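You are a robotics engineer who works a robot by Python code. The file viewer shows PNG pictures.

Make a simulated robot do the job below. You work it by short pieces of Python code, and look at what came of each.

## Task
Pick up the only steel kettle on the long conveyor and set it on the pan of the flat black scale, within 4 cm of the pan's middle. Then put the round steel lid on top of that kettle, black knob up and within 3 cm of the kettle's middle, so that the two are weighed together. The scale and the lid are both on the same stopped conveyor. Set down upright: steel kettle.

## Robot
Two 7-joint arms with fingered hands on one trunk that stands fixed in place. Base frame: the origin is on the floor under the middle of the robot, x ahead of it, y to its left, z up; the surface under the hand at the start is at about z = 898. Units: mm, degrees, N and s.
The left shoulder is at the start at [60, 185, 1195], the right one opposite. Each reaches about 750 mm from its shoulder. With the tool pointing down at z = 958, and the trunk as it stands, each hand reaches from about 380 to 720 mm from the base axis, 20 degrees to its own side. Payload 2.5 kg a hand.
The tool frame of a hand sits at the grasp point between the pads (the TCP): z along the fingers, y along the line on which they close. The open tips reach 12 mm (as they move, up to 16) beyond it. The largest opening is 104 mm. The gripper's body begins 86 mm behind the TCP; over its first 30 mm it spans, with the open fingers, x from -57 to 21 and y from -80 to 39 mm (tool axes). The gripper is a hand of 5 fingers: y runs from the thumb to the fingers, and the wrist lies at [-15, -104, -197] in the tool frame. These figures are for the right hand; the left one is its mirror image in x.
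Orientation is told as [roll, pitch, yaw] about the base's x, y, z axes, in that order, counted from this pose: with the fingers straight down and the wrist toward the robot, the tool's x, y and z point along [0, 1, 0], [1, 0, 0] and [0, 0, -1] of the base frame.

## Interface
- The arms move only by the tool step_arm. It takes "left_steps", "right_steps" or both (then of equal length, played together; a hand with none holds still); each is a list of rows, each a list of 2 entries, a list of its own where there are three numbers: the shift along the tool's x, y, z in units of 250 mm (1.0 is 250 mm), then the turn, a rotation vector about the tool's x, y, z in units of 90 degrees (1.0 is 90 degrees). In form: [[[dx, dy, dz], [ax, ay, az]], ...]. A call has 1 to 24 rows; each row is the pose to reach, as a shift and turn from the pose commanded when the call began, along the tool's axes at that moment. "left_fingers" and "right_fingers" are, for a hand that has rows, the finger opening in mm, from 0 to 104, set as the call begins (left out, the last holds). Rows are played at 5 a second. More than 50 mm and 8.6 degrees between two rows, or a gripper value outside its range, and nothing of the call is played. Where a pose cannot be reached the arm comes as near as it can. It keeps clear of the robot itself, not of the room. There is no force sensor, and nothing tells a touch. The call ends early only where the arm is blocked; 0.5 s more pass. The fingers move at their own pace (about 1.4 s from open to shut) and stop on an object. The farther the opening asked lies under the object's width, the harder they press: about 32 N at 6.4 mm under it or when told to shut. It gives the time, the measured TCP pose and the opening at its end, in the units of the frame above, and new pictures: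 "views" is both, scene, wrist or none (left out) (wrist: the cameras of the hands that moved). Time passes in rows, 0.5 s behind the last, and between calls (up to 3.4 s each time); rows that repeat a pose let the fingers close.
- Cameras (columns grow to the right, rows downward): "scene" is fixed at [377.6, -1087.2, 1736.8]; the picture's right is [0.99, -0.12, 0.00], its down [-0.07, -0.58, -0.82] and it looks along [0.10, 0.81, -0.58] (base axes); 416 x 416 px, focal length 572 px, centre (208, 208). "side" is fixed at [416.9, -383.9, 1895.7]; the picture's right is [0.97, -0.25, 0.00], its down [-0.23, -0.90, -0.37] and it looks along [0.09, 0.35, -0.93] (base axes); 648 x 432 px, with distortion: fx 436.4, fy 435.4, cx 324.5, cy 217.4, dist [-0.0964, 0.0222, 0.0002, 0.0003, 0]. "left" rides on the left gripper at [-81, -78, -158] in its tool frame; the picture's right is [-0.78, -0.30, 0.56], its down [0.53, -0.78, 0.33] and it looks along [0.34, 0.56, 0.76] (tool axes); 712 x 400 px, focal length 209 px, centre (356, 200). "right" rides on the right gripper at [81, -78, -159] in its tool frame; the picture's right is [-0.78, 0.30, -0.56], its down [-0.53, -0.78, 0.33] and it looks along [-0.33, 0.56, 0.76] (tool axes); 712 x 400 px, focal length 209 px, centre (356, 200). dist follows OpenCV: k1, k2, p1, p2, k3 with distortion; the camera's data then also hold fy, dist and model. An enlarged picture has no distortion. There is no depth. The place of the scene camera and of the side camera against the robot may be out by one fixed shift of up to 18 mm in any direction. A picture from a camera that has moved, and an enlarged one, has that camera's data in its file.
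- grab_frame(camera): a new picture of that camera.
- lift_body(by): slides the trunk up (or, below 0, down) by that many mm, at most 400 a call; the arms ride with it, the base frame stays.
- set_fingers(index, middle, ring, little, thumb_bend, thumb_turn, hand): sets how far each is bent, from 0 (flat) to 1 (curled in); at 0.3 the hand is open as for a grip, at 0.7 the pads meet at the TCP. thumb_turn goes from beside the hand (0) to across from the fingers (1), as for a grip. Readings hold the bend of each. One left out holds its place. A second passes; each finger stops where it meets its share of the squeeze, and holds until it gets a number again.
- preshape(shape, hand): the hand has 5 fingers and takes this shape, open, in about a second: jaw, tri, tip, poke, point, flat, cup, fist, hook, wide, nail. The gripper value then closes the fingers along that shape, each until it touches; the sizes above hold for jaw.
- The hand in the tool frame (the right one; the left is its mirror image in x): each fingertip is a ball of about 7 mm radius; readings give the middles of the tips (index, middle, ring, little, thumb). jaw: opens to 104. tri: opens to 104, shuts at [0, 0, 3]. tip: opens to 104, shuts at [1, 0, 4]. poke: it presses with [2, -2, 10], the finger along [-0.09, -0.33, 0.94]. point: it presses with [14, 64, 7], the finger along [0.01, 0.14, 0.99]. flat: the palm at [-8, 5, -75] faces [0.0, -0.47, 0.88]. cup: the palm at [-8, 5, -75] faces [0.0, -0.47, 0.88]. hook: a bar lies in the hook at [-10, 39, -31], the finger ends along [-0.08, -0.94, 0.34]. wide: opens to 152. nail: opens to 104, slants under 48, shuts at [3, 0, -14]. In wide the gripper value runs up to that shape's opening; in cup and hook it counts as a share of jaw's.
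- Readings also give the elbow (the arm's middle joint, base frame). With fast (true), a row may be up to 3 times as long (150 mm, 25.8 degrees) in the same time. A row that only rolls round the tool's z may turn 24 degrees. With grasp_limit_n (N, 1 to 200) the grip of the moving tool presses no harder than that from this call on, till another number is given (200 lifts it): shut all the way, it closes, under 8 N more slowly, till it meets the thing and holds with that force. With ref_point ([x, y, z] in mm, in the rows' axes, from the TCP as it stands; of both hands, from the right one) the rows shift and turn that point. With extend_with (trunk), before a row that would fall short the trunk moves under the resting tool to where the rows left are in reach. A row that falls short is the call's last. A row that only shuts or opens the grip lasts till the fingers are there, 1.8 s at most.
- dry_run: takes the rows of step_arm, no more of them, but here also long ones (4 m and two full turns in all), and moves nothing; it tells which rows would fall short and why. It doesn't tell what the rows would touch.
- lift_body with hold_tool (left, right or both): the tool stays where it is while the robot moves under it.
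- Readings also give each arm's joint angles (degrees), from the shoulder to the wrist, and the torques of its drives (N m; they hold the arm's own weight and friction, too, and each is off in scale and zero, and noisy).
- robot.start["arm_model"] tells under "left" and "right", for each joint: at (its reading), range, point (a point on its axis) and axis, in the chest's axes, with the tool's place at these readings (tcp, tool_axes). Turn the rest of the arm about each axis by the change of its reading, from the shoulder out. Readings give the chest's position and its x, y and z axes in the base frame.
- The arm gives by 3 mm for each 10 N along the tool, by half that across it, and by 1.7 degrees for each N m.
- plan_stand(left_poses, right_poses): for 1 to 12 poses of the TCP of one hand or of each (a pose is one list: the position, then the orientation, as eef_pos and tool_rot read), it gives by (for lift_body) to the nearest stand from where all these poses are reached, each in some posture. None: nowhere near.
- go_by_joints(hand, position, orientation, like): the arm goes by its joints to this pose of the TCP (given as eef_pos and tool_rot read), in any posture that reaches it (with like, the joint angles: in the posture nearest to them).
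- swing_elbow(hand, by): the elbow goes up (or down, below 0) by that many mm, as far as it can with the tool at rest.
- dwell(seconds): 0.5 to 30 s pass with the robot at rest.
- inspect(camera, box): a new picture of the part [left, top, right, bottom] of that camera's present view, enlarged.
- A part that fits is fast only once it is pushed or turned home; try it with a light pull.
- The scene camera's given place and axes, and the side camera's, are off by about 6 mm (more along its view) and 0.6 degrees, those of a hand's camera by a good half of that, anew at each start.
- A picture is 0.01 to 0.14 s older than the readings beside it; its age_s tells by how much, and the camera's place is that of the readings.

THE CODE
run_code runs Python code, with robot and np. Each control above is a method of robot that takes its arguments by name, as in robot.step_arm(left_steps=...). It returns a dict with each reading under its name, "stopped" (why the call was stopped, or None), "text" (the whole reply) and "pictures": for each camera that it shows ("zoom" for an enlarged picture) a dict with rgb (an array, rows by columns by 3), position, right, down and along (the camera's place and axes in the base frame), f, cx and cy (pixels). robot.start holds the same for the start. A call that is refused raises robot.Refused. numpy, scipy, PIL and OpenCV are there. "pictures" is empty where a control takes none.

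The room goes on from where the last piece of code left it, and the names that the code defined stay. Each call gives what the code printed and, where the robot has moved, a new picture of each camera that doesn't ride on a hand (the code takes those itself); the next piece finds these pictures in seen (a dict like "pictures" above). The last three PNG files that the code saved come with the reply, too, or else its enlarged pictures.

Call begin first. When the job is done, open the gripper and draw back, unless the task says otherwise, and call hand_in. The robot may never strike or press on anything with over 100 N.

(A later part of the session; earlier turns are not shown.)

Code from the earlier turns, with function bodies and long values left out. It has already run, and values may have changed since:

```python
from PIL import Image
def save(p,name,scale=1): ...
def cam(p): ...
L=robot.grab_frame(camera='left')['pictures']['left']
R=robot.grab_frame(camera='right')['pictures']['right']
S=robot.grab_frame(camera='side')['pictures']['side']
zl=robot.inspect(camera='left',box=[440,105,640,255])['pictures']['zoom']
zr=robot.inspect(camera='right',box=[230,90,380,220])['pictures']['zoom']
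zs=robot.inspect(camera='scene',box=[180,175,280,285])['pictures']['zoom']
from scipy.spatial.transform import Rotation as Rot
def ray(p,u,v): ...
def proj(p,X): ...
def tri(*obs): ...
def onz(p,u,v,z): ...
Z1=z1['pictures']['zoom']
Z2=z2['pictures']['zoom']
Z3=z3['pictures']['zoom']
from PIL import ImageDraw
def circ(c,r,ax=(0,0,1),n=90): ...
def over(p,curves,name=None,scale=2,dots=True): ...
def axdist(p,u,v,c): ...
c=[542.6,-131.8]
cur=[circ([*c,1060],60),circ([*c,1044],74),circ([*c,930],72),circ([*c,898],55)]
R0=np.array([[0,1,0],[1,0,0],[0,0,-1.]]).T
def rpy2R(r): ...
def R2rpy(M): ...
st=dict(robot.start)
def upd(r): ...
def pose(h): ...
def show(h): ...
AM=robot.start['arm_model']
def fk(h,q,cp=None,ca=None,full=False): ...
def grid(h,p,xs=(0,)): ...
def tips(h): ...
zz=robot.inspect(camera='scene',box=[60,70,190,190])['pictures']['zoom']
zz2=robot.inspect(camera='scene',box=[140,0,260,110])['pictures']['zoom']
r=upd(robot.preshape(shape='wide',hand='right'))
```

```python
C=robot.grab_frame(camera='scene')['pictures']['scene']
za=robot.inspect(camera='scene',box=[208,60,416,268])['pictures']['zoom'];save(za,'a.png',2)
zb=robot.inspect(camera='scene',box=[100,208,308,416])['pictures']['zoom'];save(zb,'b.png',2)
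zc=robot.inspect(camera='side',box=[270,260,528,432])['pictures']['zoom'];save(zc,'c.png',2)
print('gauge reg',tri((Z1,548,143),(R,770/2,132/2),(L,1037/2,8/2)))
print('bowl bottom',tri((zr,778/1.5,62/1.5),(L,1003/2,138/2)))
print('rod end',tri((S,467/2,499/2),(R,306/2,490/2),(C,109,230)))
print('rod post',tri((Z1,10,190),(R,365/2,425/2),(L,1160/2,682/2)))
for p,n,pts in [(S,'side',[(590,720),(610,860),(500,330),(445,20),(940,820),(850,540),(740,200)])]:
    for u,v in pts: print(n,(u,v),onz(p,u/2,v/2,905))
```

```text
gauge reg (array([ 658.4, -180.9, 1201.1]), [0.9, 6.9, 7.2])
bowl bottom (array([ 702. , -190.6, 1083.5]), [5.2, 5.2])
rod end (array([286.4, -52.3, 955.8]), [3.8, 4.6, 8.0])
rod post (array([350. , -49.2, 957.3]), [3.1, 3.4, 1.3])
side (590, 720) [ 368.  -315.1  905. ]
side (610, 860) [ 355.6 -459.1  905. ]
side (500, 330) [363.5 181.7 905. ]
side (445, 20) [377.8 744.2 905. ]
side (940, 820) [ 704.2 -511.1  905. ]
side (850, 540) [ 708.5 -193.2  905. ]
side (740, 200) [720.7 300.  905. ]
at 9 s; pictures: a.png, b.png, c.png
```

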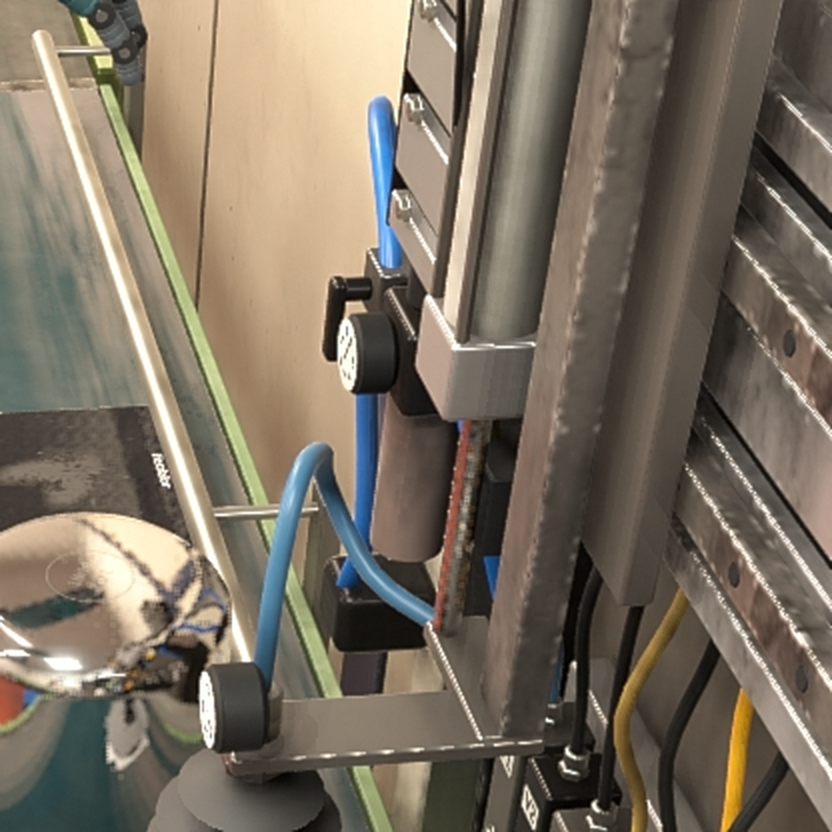

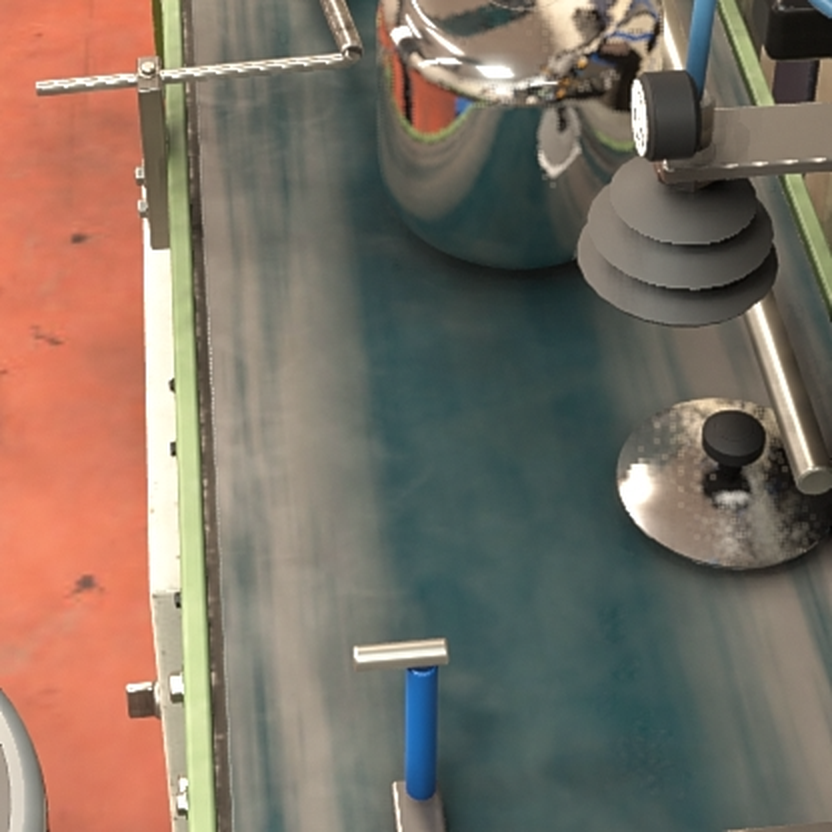

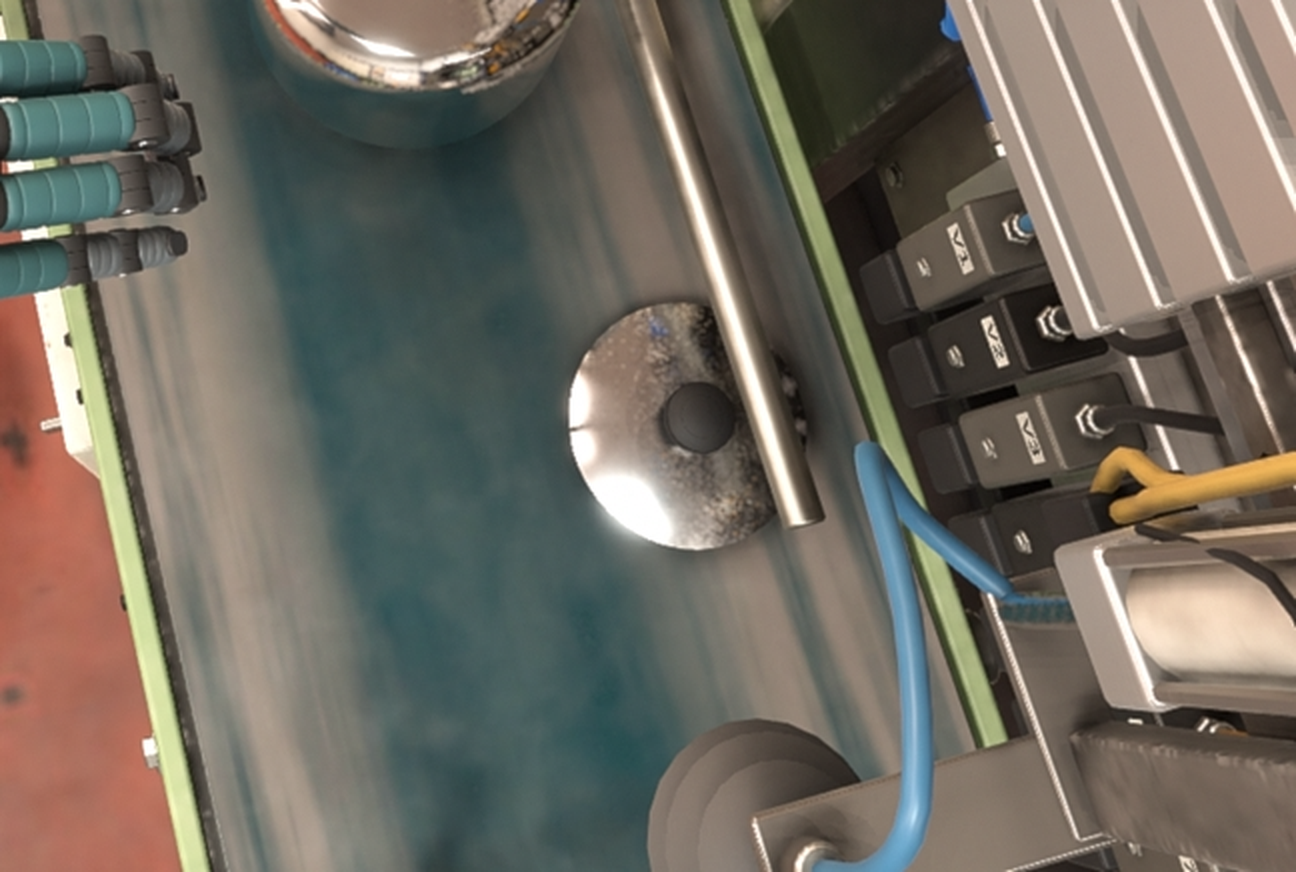

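```python
print('hose top',tri((zc,868/2,448/2),(za,317/2,447/2),(R,963/2,290/2)))
print('bracket corner',tri((zc,755/2,818/2),(za,225/2,700/2)))
print('gauge2',tri((za,208/2,706/2),(R,1047/2,423/2)))
print('gauge1',tri((za,349/2,353/2),(R,770/2,132/2),(Z1,548,143)))
print('cyl block',tri((zc,1058/2,552/2),(za,428/2,297/2)),tri((zc,1122/2,712/2),(za,455/2,345/2)))
print('cup',tri((zc,760/2,835/2),(zb,677/2,265/2)))
print('lid knob',tri((zc,700/2,417/2),(Z3,223,166)))
print('lid centre',tri((zc,688/2,426/2),(Z3,219,226)))
print('T-bar', ray(zb,200,326))
print('lever',tri((za,332/2,355/2),(R,700/2,108/2),(L,930/2,128/2)))
from scipy.optimize import least_squares
def ik(h,P,T,q0=None,cp=None,w=0.002,margin=3):
    m=AM[h];lo=np.array(m['range'])[:,0]+margin;hi=np.array(m['range'])[:,1]-margin
    q0=np.clip(np.array(st[h+'_joint angles'] if q0 is None else q0,float),lo+.1,hi-.1)
    q=q0.copy()
    for it in range(60):
        p,t,pts,axs=fk(h,q,cp,full=True)
        e=np.r_[P-p,Rot.from_matrix(T@t.T).as_rotvec()*250]
        if np.linalg.norm(e)<.05:break
        J=np.vstack([np.cross(axs,p-pts).T,axs.T*250])*np.pi/180
        free=np.ones(7,bool)
        for k in range(3):
            Jf=J*free;dq=Jf.T@np.linalg.solve(Jf@Jf.T+.02*np.eye(6),e)
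            bad=((q<=lo+1e-6)&(dq<0))|((q>=hi-1e-6)&(dq>0))
            if not bad.any():break
            free&=~bad
        s=np.abs(dq).max();dq*=min(1,20/max(s,1e-9));q=np.clip(q+dq,lo,hi)
        if s<.005:break
    return q,np.linalg.norm(e)
CMD={h:pose(h) for h in ('left','right')}
def sync(h): CMD[h]=pose(h)
def rowof(h,P,T):
    P0,T0=CMD[h];return [(T0.T@(P-P0)/250).tolist(),(Rot.from_matrix(T0.T@T).as_rotvec()/(np.pi/2)).tolist()]
def interp(a,b,s):
    return a[0]+(b[0]-a[0])*s, a[1]@Rot.from_rotvec(Rot.from_matrix(a[1].T@b[1]).as_rotvec()*s).as_matrix()
def nsteps(a,b,mm,deg):
    return max(1,int(np.ceil(max(np.linalg.norm(b[0]-a[0])/mm,np.degrees(Rot.from_matrix(a[1].T@b[1]).magnitude())/deg))))
def play(paths,fing={},views='none',**kw):
    n=len(next(iter(paths.values())));r=None
    for i in range(0,n,24):
        a={h+'_steps':[rowof(h,*x) for x in p[i:i+24]] for h,p in paths.items()}
        if i==0: a.update({h+'_fingers':v for h,v in fing.items()})
        if i+24>=n and views!='none': a['views']=views
        r=upd(robot.step_arm(**a,**kw))
        for h,p in paths.items(): CMD[h]=p[min(i+24,n)-1]
        if r['stopped']:
            print('STOPPED',r['stopped']);print(r['text'][:600])
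            for h in paths: sync(h)
            break
    return r
def line(tg,mm=30,deg=6):
    n=max(nsteps(CMD[h],tg[h],mm,deg) for h in tg)
    return {h:[interp(CMD[h],tg[h],(i+1)/n) for i in range(n)] for h in tg}
def dry(paths):
    n=len(next(iter(paths.values())));idx=np.unique(np.linspace(0,n-1,min(n,24)).round().astype(int))
    return robot.dry_run(**{h+'_steps':[rowof(h,*p[i]) for i in idx] for h,p in paths.items()})['text']
def move(tg,mm=30,deg=6,**kw):
    tg={h:(np.array(v[0],float),v[1] if np.ndim(v[1])==2 else rpy2R(v[1])) for h,v in tg.items()}
    return play(line(tg,mm,deg),**kw)
def err(h):
    P,T=pose(h);Pc,Tc=CMD[h];return (P-Pc).round(1),np.degrees(Rot.from_matrix(T@Tc.T).as_rotvec()).round(1)
print(dry(line({'left':(np.array([520,90,1150.]),rpy2R([-10,-15,0]))})))
```

```text
hose top (array([ 586.5, -375.9, 1271.9]), [8.5, 10.7, 10.8])
bracket corner (array([ 533.6, -468.1, 1240.7]), [2.0, 2.0])
gauge2 (array([ 520.5, -494.2, 1260.9]), [1.7, 1.7])
gauge1 (array([ 652.3, -183.2, 1211.6]), [2.7, 1.3, 3.2])
cyl block (array([ 603.2, -416.1, 1367. ]), [1.9, 1.9]) (array([ 603. , -452.1, 1368.6]), [1.1, 1.1])
cup (array([ 543.6, -480.9, 1177.6]), [3.5, 3.5])
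lid knob (array([ 612.8, -350.6,  949.1]), [4.2, 4.2])
lid centre (array([ 613.6, -351.8,  915. ]), [4.2, 4.2])
T-bar (array([  377.6, -1087.2,  1736.8]), array([ 0.06114765,  0.62216279, -0.78049627]))
lever (array([ 660. , -121.6, 1175.7]), [0.6, 4.7, 4.5])
every row is in reach
left fingertips at the last pose, as now bent (base frame): [[596.0, 88.0, 1187.0], [597.0, 104.0, 1183.0], [597.0, 122.0, 1185.0], [586.0, 142.0, 1198.0], [436.0, 93.0, 1144.0]]
at 9 s; pictures: scene, side
```

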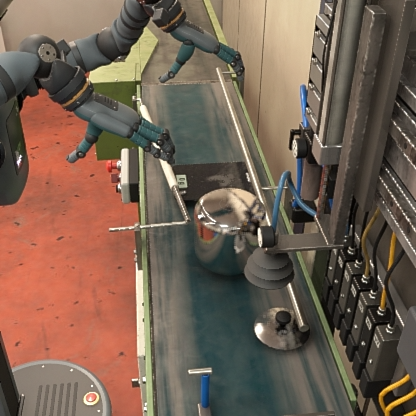

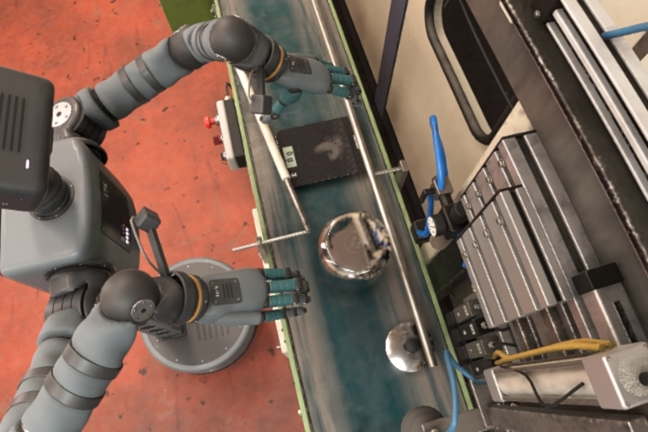

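```python
def seg(a,b,r,n):
    return [(*(np.array(a,float)+(np.array(b,float)-a)*s),r) for s in np.linspace(0,1,n)]
def handmodel(h,gap=104):
    t=gap/2+7;S_=[];k=(t-59)
    for x,dz in ((6,0),(-11,0),(-28,-3),(-44,-20)):
        mcp=(x,33+(-8 if x<-40 else 0),-76);pip=(x,60+.35*k,-39+dz*.6-.25*k);dip=(x,64+.75*k,-14+dz-.1*k);tip=(x,t if x>-40 else max(t-2,10),3+dz)
        S_+=seg(mcp,pip,10,3)+seg(dip,dip,9,1)+seg(tip,tip,8,1)
    S_+=seg((0,-27,-92),(0,-44-.25*k,-51),16,3)+seg((0,-58-.7*k,-20),(0,-t,2),9,2)
    for x in (8,-17,-42): S_+=seg((x,20,-86),(x*.6-5,-40,-122),16,4)
    S_+=seg((-15,-58,-138),(-15,-104,-197),40,4)
    S_+=[(81,-78,-159,24),(50,-82,-165,12)]
    S_=np.array(S_)
    if h=='left':S_[:,0]*=-1
    return S_
def dseg(X,a,b):
    a=np.array(a,float);b=np.array(b,float);s=np.clip((X-a)@(b-a)/((b-a)@(b-a)),0,1);return np.linalg.norm(X-a-s[:,None]*(b-a),axis=1)
def dbox(X,lo,hi):
    d=np.maximum(np.array(lo)-X,X-np.array(hi));return np.linalg.norm(np.maximum(d,0),axis=1)+np.minimum(d.max(1),0)
ENV={'belt':('b',(345,-900,700),(730,900,903)),'farrail':('s',(637,-402,966),(637,640,966),8),
'nearrail':('s',(462,-53,964),(462,80,964),7),'sleeve':('s',(462,60,964),(462,520,964),12),'rod':('s',(285,-52,958),(462,-52,958),5),'post':('b',(338,-60,880),(362,-42,970)),
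'scale':('b',(448,80,898),(655,255,935)),'ctrl':('b',(280,160,830),(365,400,930)),'lid':('b',(556,-408,898),(670,-294,925)),'knob':('s',(613,-350,920),(613,-350,935),18),
'reg':('b',(645,-215,1075),(760,-100,1260)),'hose1':('s',(680,-130,1260),(690,20,1260),15),'mach':('b',(650,-420,1270),(900,-180,1900)),'back':('b',(700,-900,900),(900,-150,1900)),'wall':('b',(750,-900,700),(900,900,1900)),
'cup':('b',(500,-525,1160),(585,-438,1290)),'brk':('b',(530,-510,1230),(700,-460,1260)),'hose2':('s',(550,-470,1290),(586,-370,1275),15),'hose3':('s',(586,-370,1275),(640,-450,1240),15),'cyl':('b',(598,-460,1350),(700,-410,1900))}
def envd(Sp,skip=()):
    X=Sp[:,:3];r=Sp[:,3];out={}
    for k,e in ENV.items():
        if k in skip:continue
        d=(dbox(X,e[1],e[2]) if e[0]=='b' else dseg(X,e[1],e[2])-e[3])-r;out[k]=d.min()
    return out
def world(h,P,T,gap=104,q=None,cp=None):
    m=handmodel(h,gap).copy();m[:,:3]=P+m[:,:3]@T.T
    if q is not None:
        _,_,pts,_=fk(h,q,cp,full=True);m=np.vstack([m,seg(pts[5],pts[3],42,6),seg(pts[3],pts[2],48,4)])
    return m
def check(h,path,gap=104,q0=None,skip=(),cp=None,v=True):
    q=np.array(st[h+'_joint angles']) if q0 is None else q0;best={};emax=0
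    for P,T in path:
        q,e=ik(h,P,T,q,cp);emax=max(emax,e)
        for k,d in envd(world(h,P,T,gap,q,cp),skip).items():best[k]=min(best.get(k,1e9),d)
    near=sorted(best.items(),key=lambda x:x[1])[:4]
    if v:print(h,'ikerr %.1f'%emax,'q',q.round(),[(k,round(d)) for k,d in near])
    return q,emax,near
def frame(z,y):
    z=np.array(z,float);z/=np.linalg.norm(z);y=np.array(y,float);y-=z*(y@z);y/=np.linalg.norm(y);return np.c_[np.cross(y,z),y,z]
upd(robot.preshape(shape='jaw',hand='left'));upd(robot.preshape(shape='jaw',hand='right'))
tgt=(np.array([500,70,1085.]),frame([0.1,-1,-0.35],[1,0,-0.1]))
pa=line({'left':tgt});check('left',pa['left']);print(dry(pa))
```

```text
left ikerr 0.0 q [ 29.  41. -19. 112.  70. -49.  67.] [('ctrl', 89), ('sleeve', 90), ('farrail', 100), ('scale', 103)]
every row is in reach
left fingertips at the last pose, as now bent (base frame): [[559.0, 74.0, 1088.0], [557.0, 79.0, 1072.0], [556.0, 87.0, 1056.0], [550.0, 109.0, 1049.0], [441.0, 62.0, 1089.0]]
at 11 s; pictures: scene, side
```

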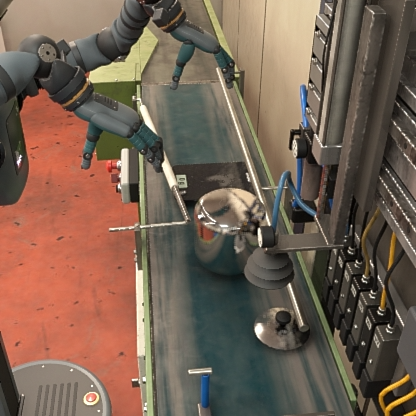

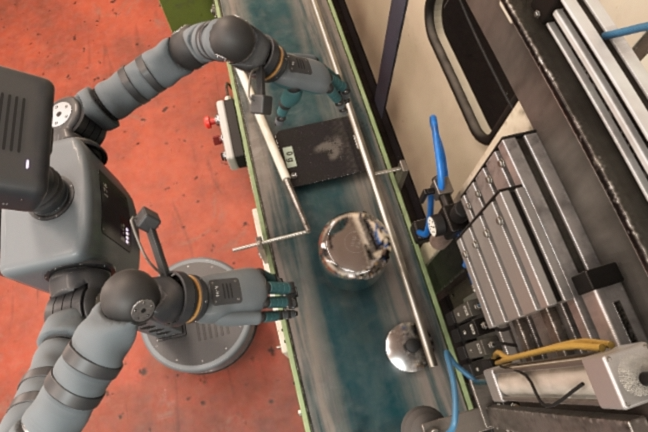

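```python
r=play(pa);show('left');print(err('left'))
L2=robot.grab_frame(camera='left')['pictures']['left'];save(L2,'a.png',2)
def zoomat(camname,X,half,name=None,scale=1.6,p=None):
    p=p or robot.grab_frame(camera=camname)['pictures'][camname]
    u,v=proj(p,X)[0];H,W=p['rgb'].shape[:2];hw=half*W/H
    u=np.clip(u,hw,W-hw);v=np.clip(v,half,H-half)
    z=robot.inspect(camera=camname,box=[int(u-hw),int(v-half),int(u+hw),int(v+half)])['pictures']['zoom']
    if name:save(z,name,scale)
    return z
zl2=zoomat('left',[560,-100,980],60,'b.png',2)
```

```text
left pos [498.9, 71.4, 1085.8] rot [-71.1, 3.2, 6.7] gap 95.4 bend [0.31, 0.3, 0.3, 0.3, 0.34, 0.97] 
  q [34.3, 50.8, -29.7, 113.1, 72.9, -38.7, 71.9] tau [8.38, 3.96, 5.42, 3.12, -0.15, 0.93, -0.09] elbow [175.0, 390.1, 1058.8] stopped None chest [2.4, -0.7, 1195.2]
(array([-1.1,  1.4,  0.8]), array([-0.3, -0.2, -0.2]))
at 17 s; pictures: scene, side, a.png, b.png
```

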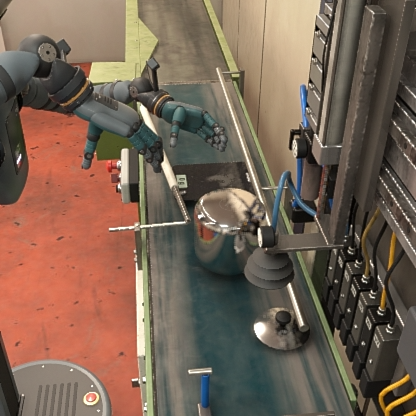

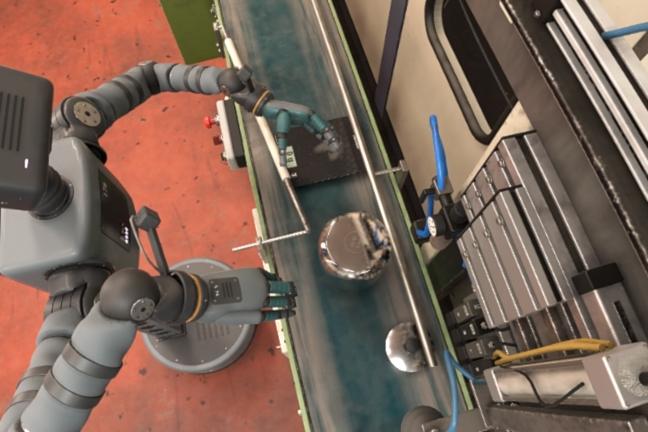

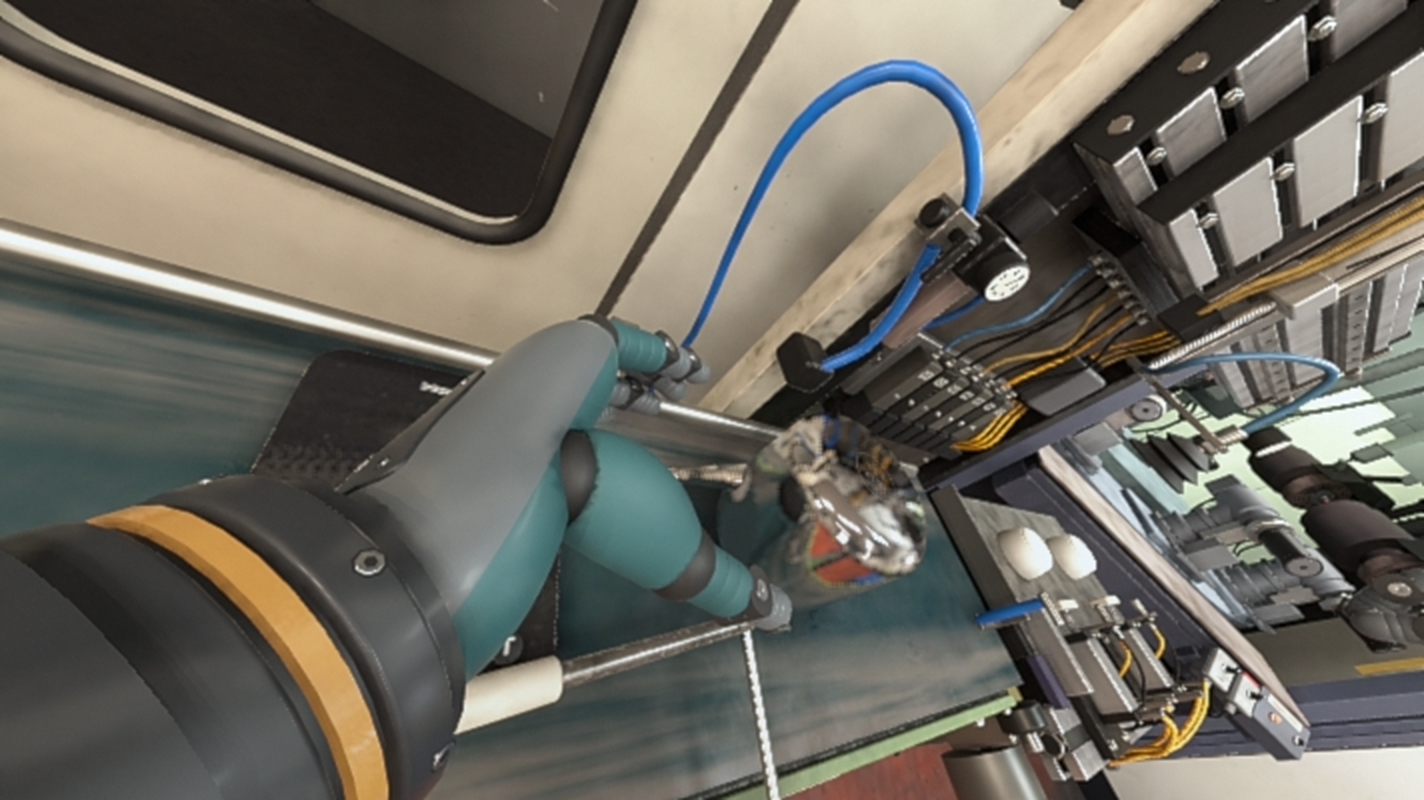

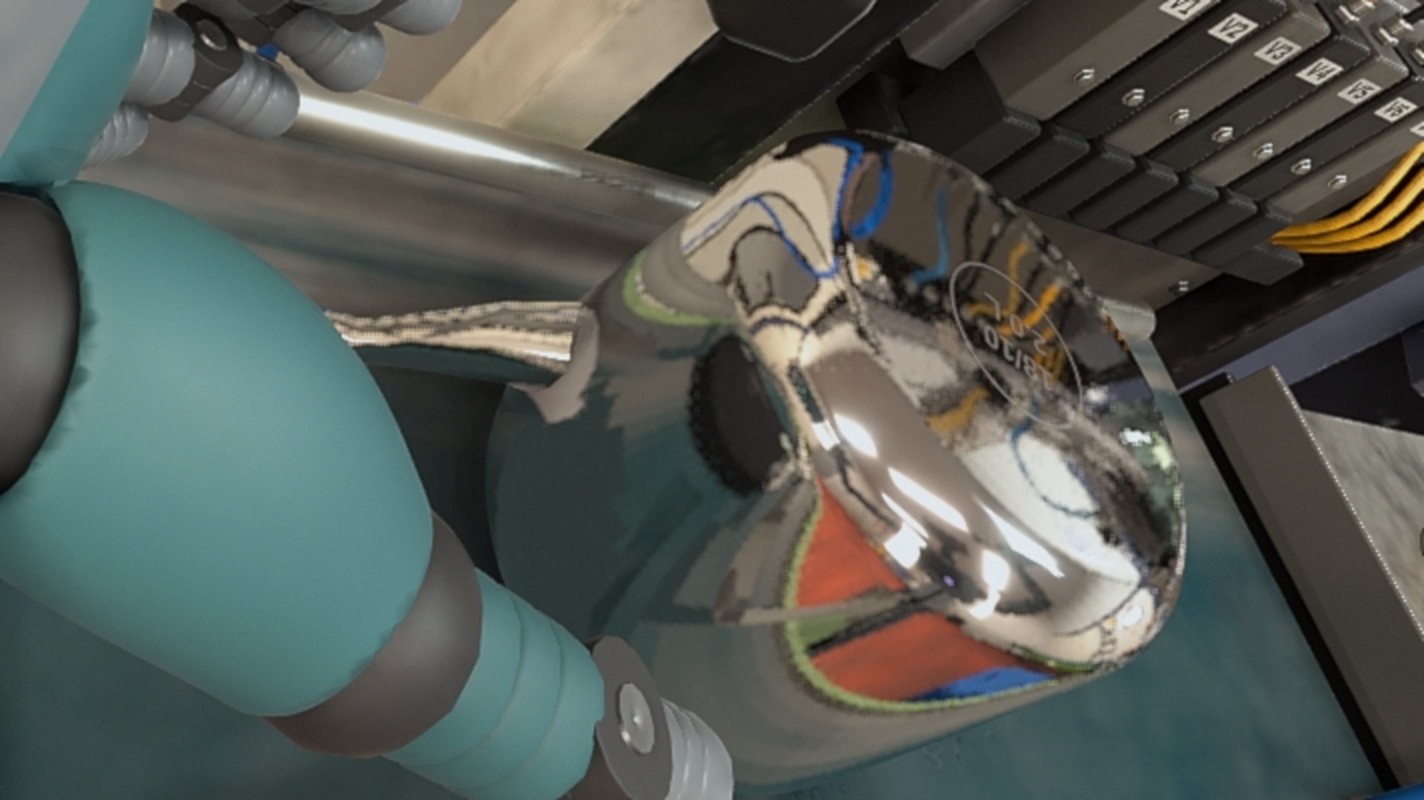

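```python
def oncyl(p,u,v,c,r):
    o,d=ray(p,u,v);w=o[:2]-np.array(c);a=d[:2]@d[:2];b=2*w@d[:2];cc=w@w-r*r;t=(-b-np.sqrt(b*b-4*a*cc))/(2*a);X=o+t*d
    return X.round(1),round(float(np.degrees(np.arctan2(X[1]-c[1],X[0]-c[0]))),1)
print('mark',tri((zl2,1016/2,343/2),(zl,356,163.3)),tri((zl2,1016/2,343/2),(zl,356,163.3),(zr,515/1.5,207/1.5)))
for u,v in [(582,305),(570,362),(510,385)]: print(oncyl(zl2,u/2,v/2,(544,-131),73))
print('corner',tri((L2,750/2,622/2),(L,1038/2,518/2)),'T',tri((L2,507/2,648/2),(L,866/2,592/2)))
tgt=(np.array([455,0,1075.]),frame([0.35,-1,-0.15],[1,0.35,0]))
pa=line({'left':tgt});check('left',pa['left']);print(dry(pa))
print('kettle clearance',min((np.linalg.norm(world('left',*x)[:,:2]-[543,-132],axis=1)-73-world('left',*x)[:,3]).min() for x in pa['left']))
```

```text
mark (array([ 546.1, -132.8, 1052.3]), [0.6, 0.6]) (array([ 546.7, -132.3, 1054.2]), [1.4, 1.8, 2.8])
code12:3: RuntimeWarning: invalid value encountered in sqrt
  o,d=ray(p,u,v);w=o[:2]-np.array(c);a=d[:2]@d[:2];b=2*w@d[:2];cc=w@w-r*r;t=(-b-np.sqrt(b*b-4*a*cc))/(2*a);X=o+t*d
(array([nan, nan, nan]), nan)
(array([576.6, -65.7, 963. ]), 63.5)
(array([586.4, -71.6, 930.1]), 54.5)
corner (array([463.8, -52.4, 950.3]), [0.3, 0.3]) T (array([465.9, 111.6, 915.1]), [0.4, 0.4])
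left ikerr 0.0 q [ 13.  29. -28. 130.  17. -41. 103.] [('sleeve', 55), ('nearrail', 60), ('ctrl', 78), ('scale', 94)]
every row is in reach
left fingertips at the last pose, as now bent (base frame): [[511.0, 18.0, 1082.0], [511.0, 19.0, 1065.0], [509.0, 24.0, 1049.0], [500.0, 43.0, 1036.0], [400.0, -21.0, 1076.0]]
kettle clearance 70.11816751423021
at 20 s; pictures: scene, side
```

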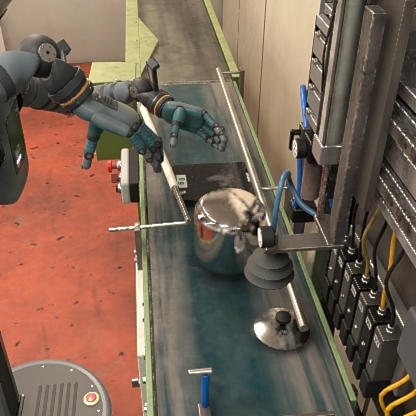

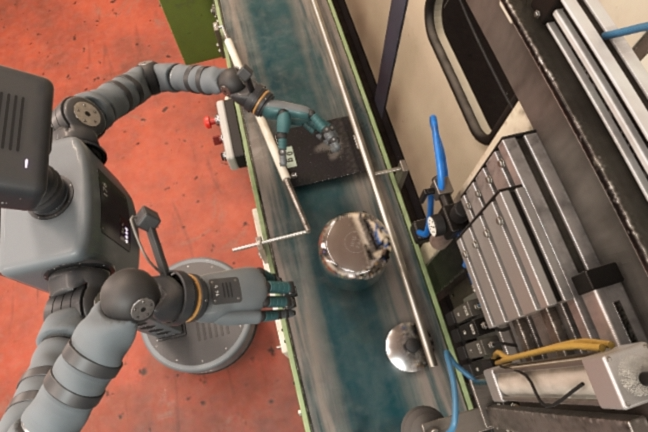

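```python
r=play(pa);show('left');print(err('left'))
tgt=(np.array([440,-290,1075.]),frame([0.35,1,-0.3],[1,-0.35,0]))
pb=line({'right':tgt});q,e,near=check('right',pb['right']);t=dry(pb);print(t)
print('kettle clearance',min((np.linalg.norm(world('right',*x)[:,:2]-[543,-132],axis=1)-73-world('right',*x)[:,3]).min() for x in pb['right']))
L3=robot.grab_frame(camera='left')['pictures']['left'];save(L3,'a.png',2)
zl3=zoomat('left',[540,-100,980],80,'b.png',2)
```

```text
left pos [455.2, 1.2, 1077.8] rot [-82.0, 0.1, 19.7] gap 95.0 bend [0.31, 0.3, 0.3, 0.3, 0.34, 0.97] 
  q [11.4, 26.6, -25.2, 131.4, 18.1, -42.9, 99.9] tau [7.14, 1.51, 2.9, 4.46, -0.34, 1.1, -0.17] elbow [127.2, 297.6, 960.1] stopped None chest [3.7, -0.9, 1193.8]
(array([0.2, 1.2, 2.8]), array([-0.1,  0.1,  0.4]))
right ikerr 0.0 q [  6.  29.  39. 107.  86. -77.  36.] [('cup', 92), ('lid', 125), ('belt', 126), ('knob', 139)]
every row is in reach
right fingertips at the last pose, as now bent (base frame): [[492.0, -304.0, 1079.0], [495.0, -310.0, 1063.0], [494.0, -318.0, 1049.0], [483.0, -338.0, 1039.0], [384.0, -270.0, 1074.0]]
kettle clearance 79.54647781448745
at 24 s; pictures: scene, side, a.png, b.png
```

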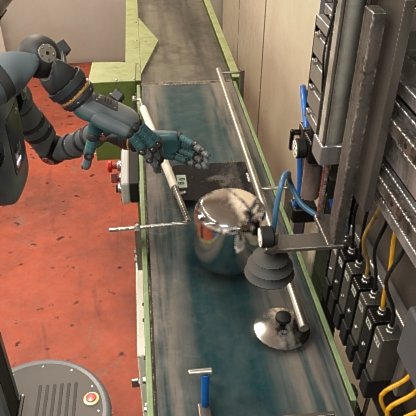

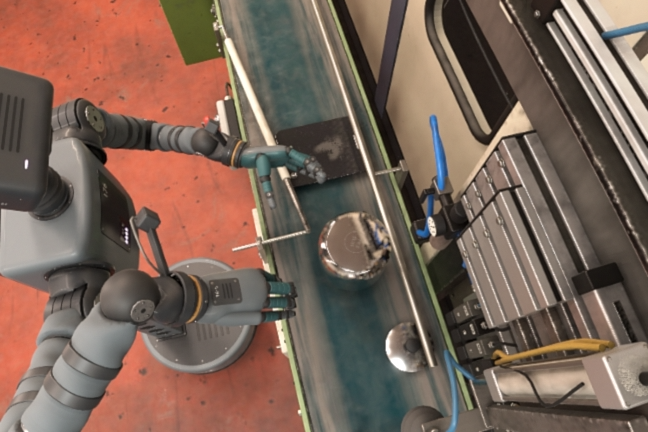

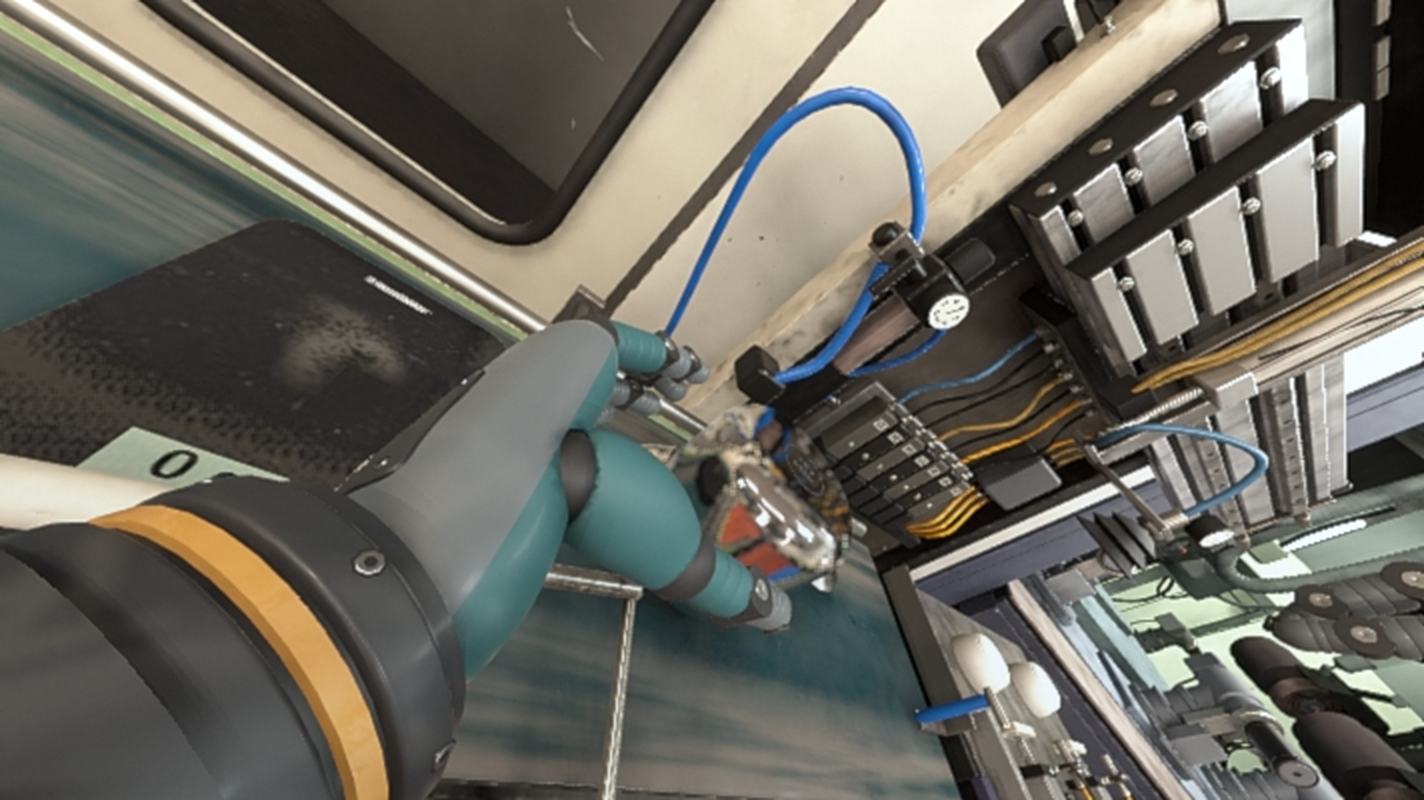

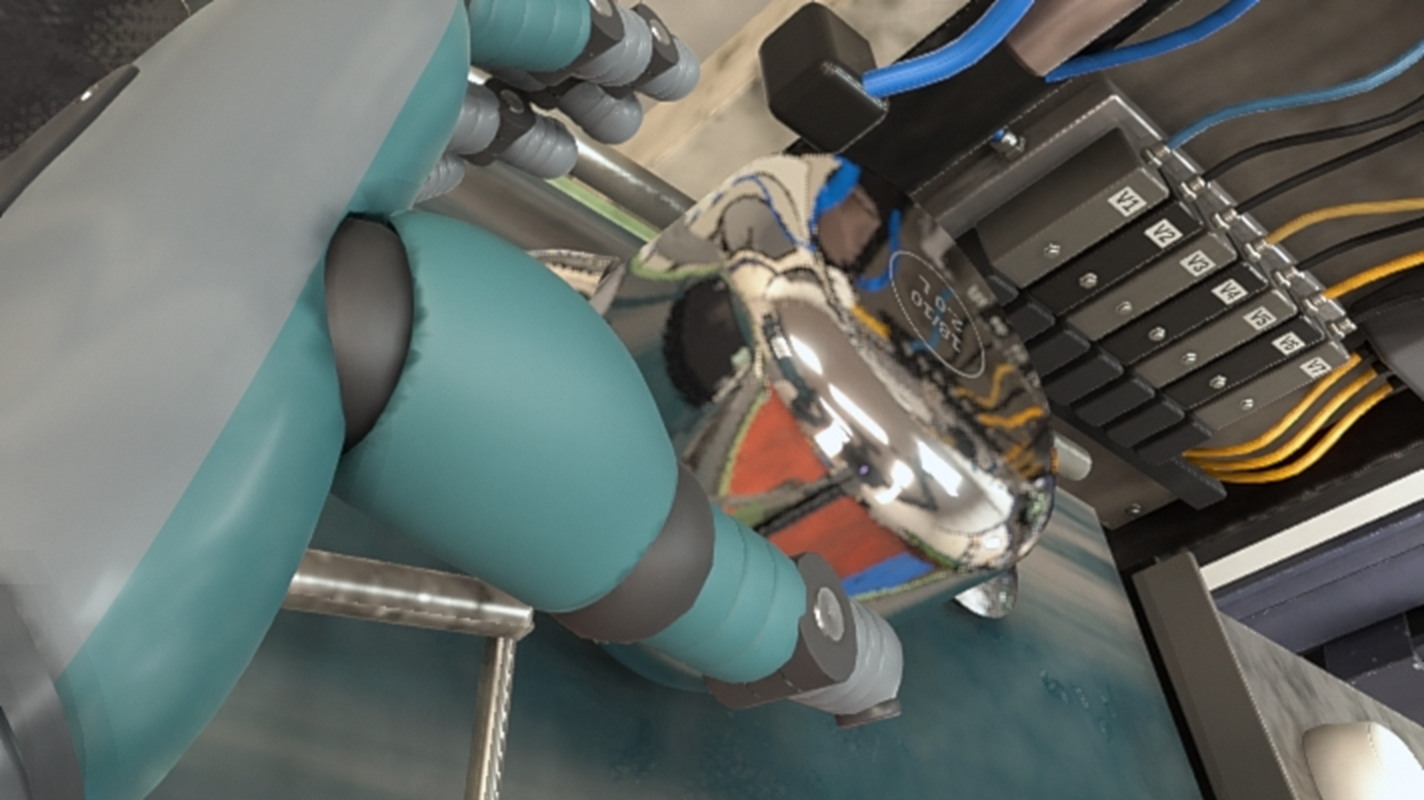

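```python
r=play(pb);show('right');print(err('right'))
R2=robot.grab_frame(camera='right')['pictures']['right'];save(R2,'a.png',2)
zr2=zoomat('right',[540,-130,980],70,'b.png',2)
```

```text
right pos [439.6, -291.4, 1075.2] rot [74.5, 0.0, -19.2] gap 102.6 bend [0.33, 0.3, 0.3, 0.31, 0.29, 0.97] 
  q [3.4, 30.8, 38.9, 107.5, 87.9, -74.9, 35.1] tau [4.38, 6.91, 1.8, 3.97, 0.63, 0.92, -0.04] elbow [89.1, -331.0, 973.8] stopped None chest [2.1, -0.9, 1196.8]
(array([-0.4, -1.4,  0.2]), array([ 0.3, -0.1,  0.1]))
at 30 s; pictures: scene, side, a.png, b.png
```

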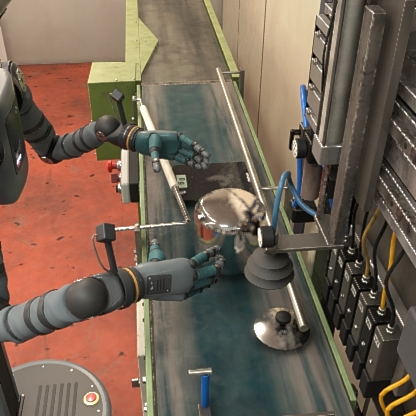

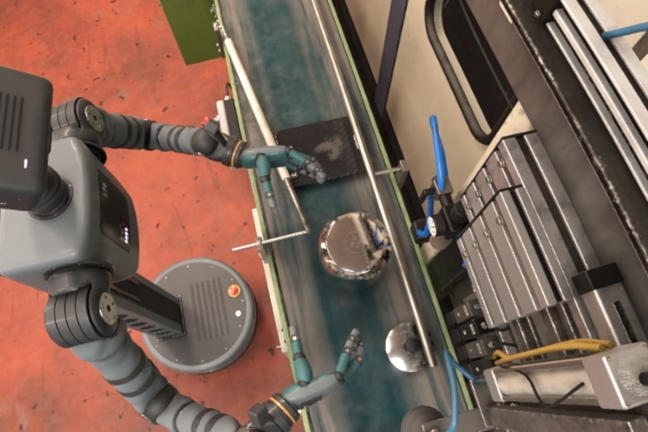

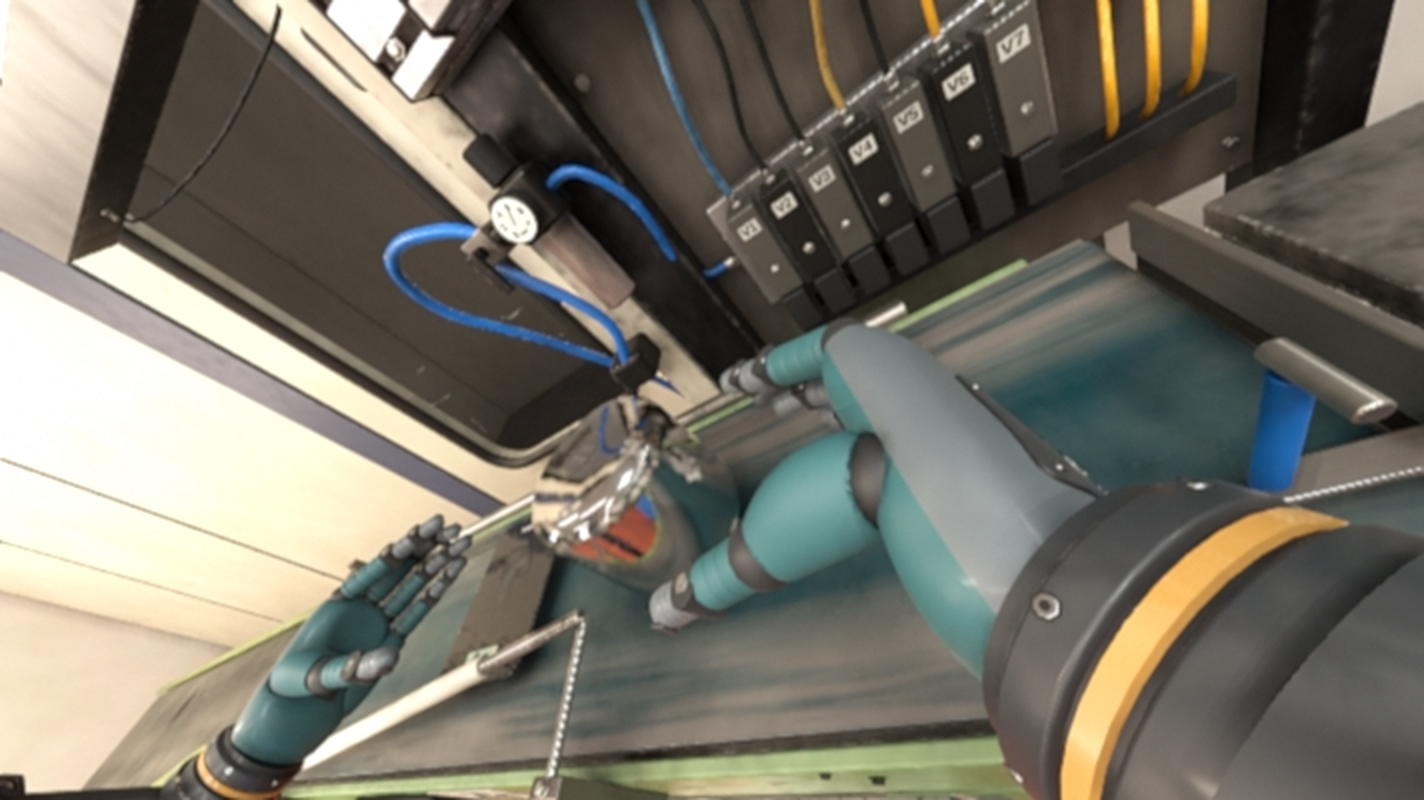

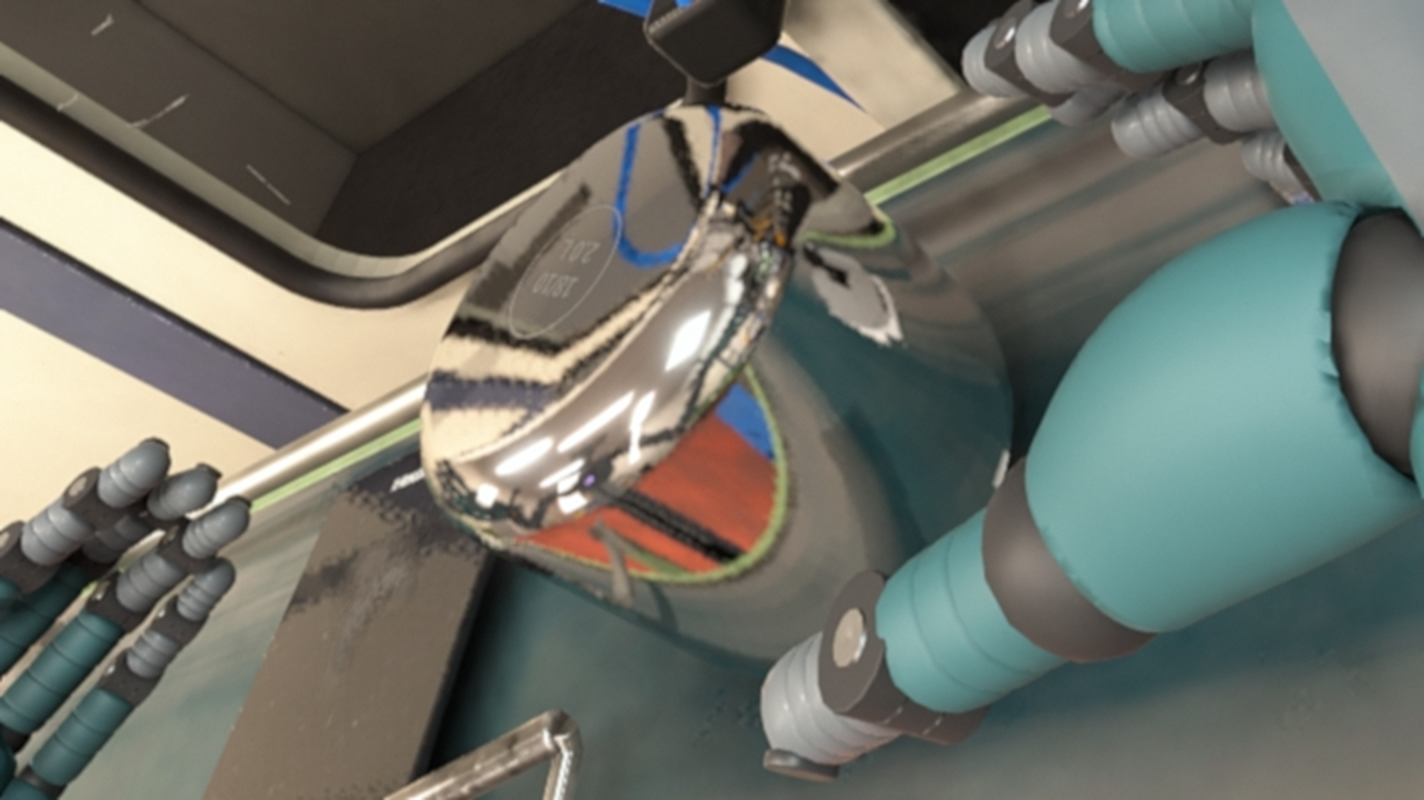

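```python
print('Tbar near',tri((R2,1378/2,410/2),(zb,356/2,656/2)),'far',tri((R2,1268/2,352/2),(zb,446/2,650/2)))
print('bar end',tri((R2,1137/2,205/2),(L2,943/2,488/2),(L3,893/2,568/2)))
zs2=robot.inspect(camera='side',box=[250,100,400,200])['pictures']['zoom'];save(zs2,'a.png',2)
zc2=robot.inspect(camera='scene',box=[160,125,260,225])['pictures']['zoom'];save(zc2,'b.png',2)
cams={'L':[L,zl,L2,zl2,L3,zl3],'R':[R,zr,R2,zr2],'S':[S,Z1,zc,zs2],'C':[C,Z2,Z3,zs,za,zb,zc2]}
OBS={'mark':[(Z1,307,192),(zs,210,109.5),(zl,356,163.3),(zr,515/1.5,207/1.5),(zl2,508,171.5),(zl3,938/2,314/2),(zr2,565/2,271/2)],
'corner':[(Z1,164,160),(zs,50,174),(zr,182/1.5,338/1.5),(L,519,259),(L2,375,311),(zl3,526/2,622/2),(zr2,560/2,728/2)],
'T':[(zs,32,65.5),(L,433,296),(L2,507/2,648/2)],
'gauge':[(za,349/2,353/2),(R,385,66),(Z1,547,143),(L2,1007/2,283/2),(L3,949/2,311/2),(R2,514/2,219/2)],
'V1':[(zr,943/1.5,228/1.5),(zl3,1127/2,202/2),(R2,750/2,230/2),(zc,961/2,250/2)],
'V2':[(zr,991/1.5,268/1.5),(zl3,1166/2,233/2),(R2,785/2,205/2),(zc,995/2,342/2),(zl2,1232/2,26/2),(za,533/2,808/2)],
'V3':[(zr,1034/1.5,307/1.5),(zl3,1199/2,263/2),(R2,822/2,178/2),(zc,1032/2,438/2),(zl2,1280/2,50/2)],
'knob':[(zc,350,417/2),(Z3,223,166),(L,1287/2,166/2)],
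'spout':[(Z1,337,100),(zl,197/1.5,402/1.5),(zr,288/1.5,156/1.5)],
'post':[(Z1,10,188),(zb,149/2,66/2),(L,580,341),(R2,546/2,783/2)]}
def camof(p):
    for k,v in cams.items():
        if any(p is x for x in v):return k
CAL={k:np.zeros(6) for k in cams}
def corr(p,k=None,x=None):
    k=k or camof(p);x=CAL[k] if x is None else x
    M=np.c_[p['right'],p['down'],p['along']];M2=M@Rot.from_rotvec(np.radians(x[3:])).as_matrix()
    q=dict(p);q.update(position=np.array(p['position'])+M@x[:3],right=M2[:,0],down=M2[:,1],along=M2[:,2]);return q
names=list(OBS);X0=np.array([tri(*OBS[n])[0] for n in names]);ks=list(cams)
def res(x):
    out=[]
    for i,k in enumerate(ks):
        s=np.array([3,3,4,.35,.35,.35]) if k in 'LR' else np.array([10,10,12,.6,.6,.6]);out+=list(x[6*i:6*i+6]/s)
    X=x[24:].reshape(-1,3)
    for j,n in enumerate(names):
        for p,u,v in OBS[n]:
            k=camof(p);q=corr(p,k,x[6*ks.index(k):6*ks.index(k)+6]);o,d=ray(q,u,v);w=X[j]-o;e=w-d*(w@d)
            out+=list(e/(1.0+0.5*np.linalg.norm(w)/p['f']))
    return np.array(out)
sol=least_squares(res,np.r_[np.zeros(24),X0.ravel()],loss='soft_l1')
for i,k in enumerate(ks):CAL[k]=sol.x[6*i:6*i+6];print(k,CAL[k].round(2))
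for n in names:print(n,tri(*[(corr(p),u,v) for p,u,v in OBS[n]]))
```

```text
Tbar near (array([ 420.6, -498.8, 1001. ]), [3.2, 3.2]) far (array([ 456. , -497.8,  998. ]), [2.5, 2.5])
bar end (array([ 656.8, -569.1,  929.7]), [3.7, 3.0, 4.0])
L [-0.4   0.23  4.56  0.01 -0.14  0.38]
R [-5.26 -0.13 -0.23 -0.03 -0.02 -0.09]
S [-0.06  0.96 14.07  0.06  0.03 -0.18]
C [ 2.5   0.17 14.78 -0.26  0.24 -0.68]
mark (array([ 546.6, -128.4, 1050.8]), [0.9, 0.4, 0.4, 1.7, 0.2, 0.6, 0.9])
corner (array([465.4, -48.2, 952.2]), [1.0, 0.3, 0.9, 0.6, 0.4, 0.5, 1.2])
T (array([467.7, 113.4, 921.6]), [0.1, 0.6, 0.5])
gauge (array([ 654.6, -179.7, 1204.6]), [0.3, 0.8, 0.2, 1.0, 0.7, 0.5])
V1 (array([ 707.2, -315.9, 1072. ]), [0.5, 0.1, 0.5, 0.7])
V2 (array([ 707.3, -352.4, 1072.8]), [0.3, 0.4, 0.5, 0.5, 0.1, 0.7])
V3 (array([ 706.5, -388. , 1073.2]), [0.8, 0.7, 0.5, 0.8, 0.8])
knob (array([ 618.7, -345.8,  941.5]), [0.2, 0.7, 0.9])
spout (array([610.7, -17.7, 907.8]), [0.3, 0.4, 0.8])
post (array([352. , -43.4, 946.5]), [2.4, 1.3, 1.4, 2.7])
at 33 s; pictures: a.png, b.png
```

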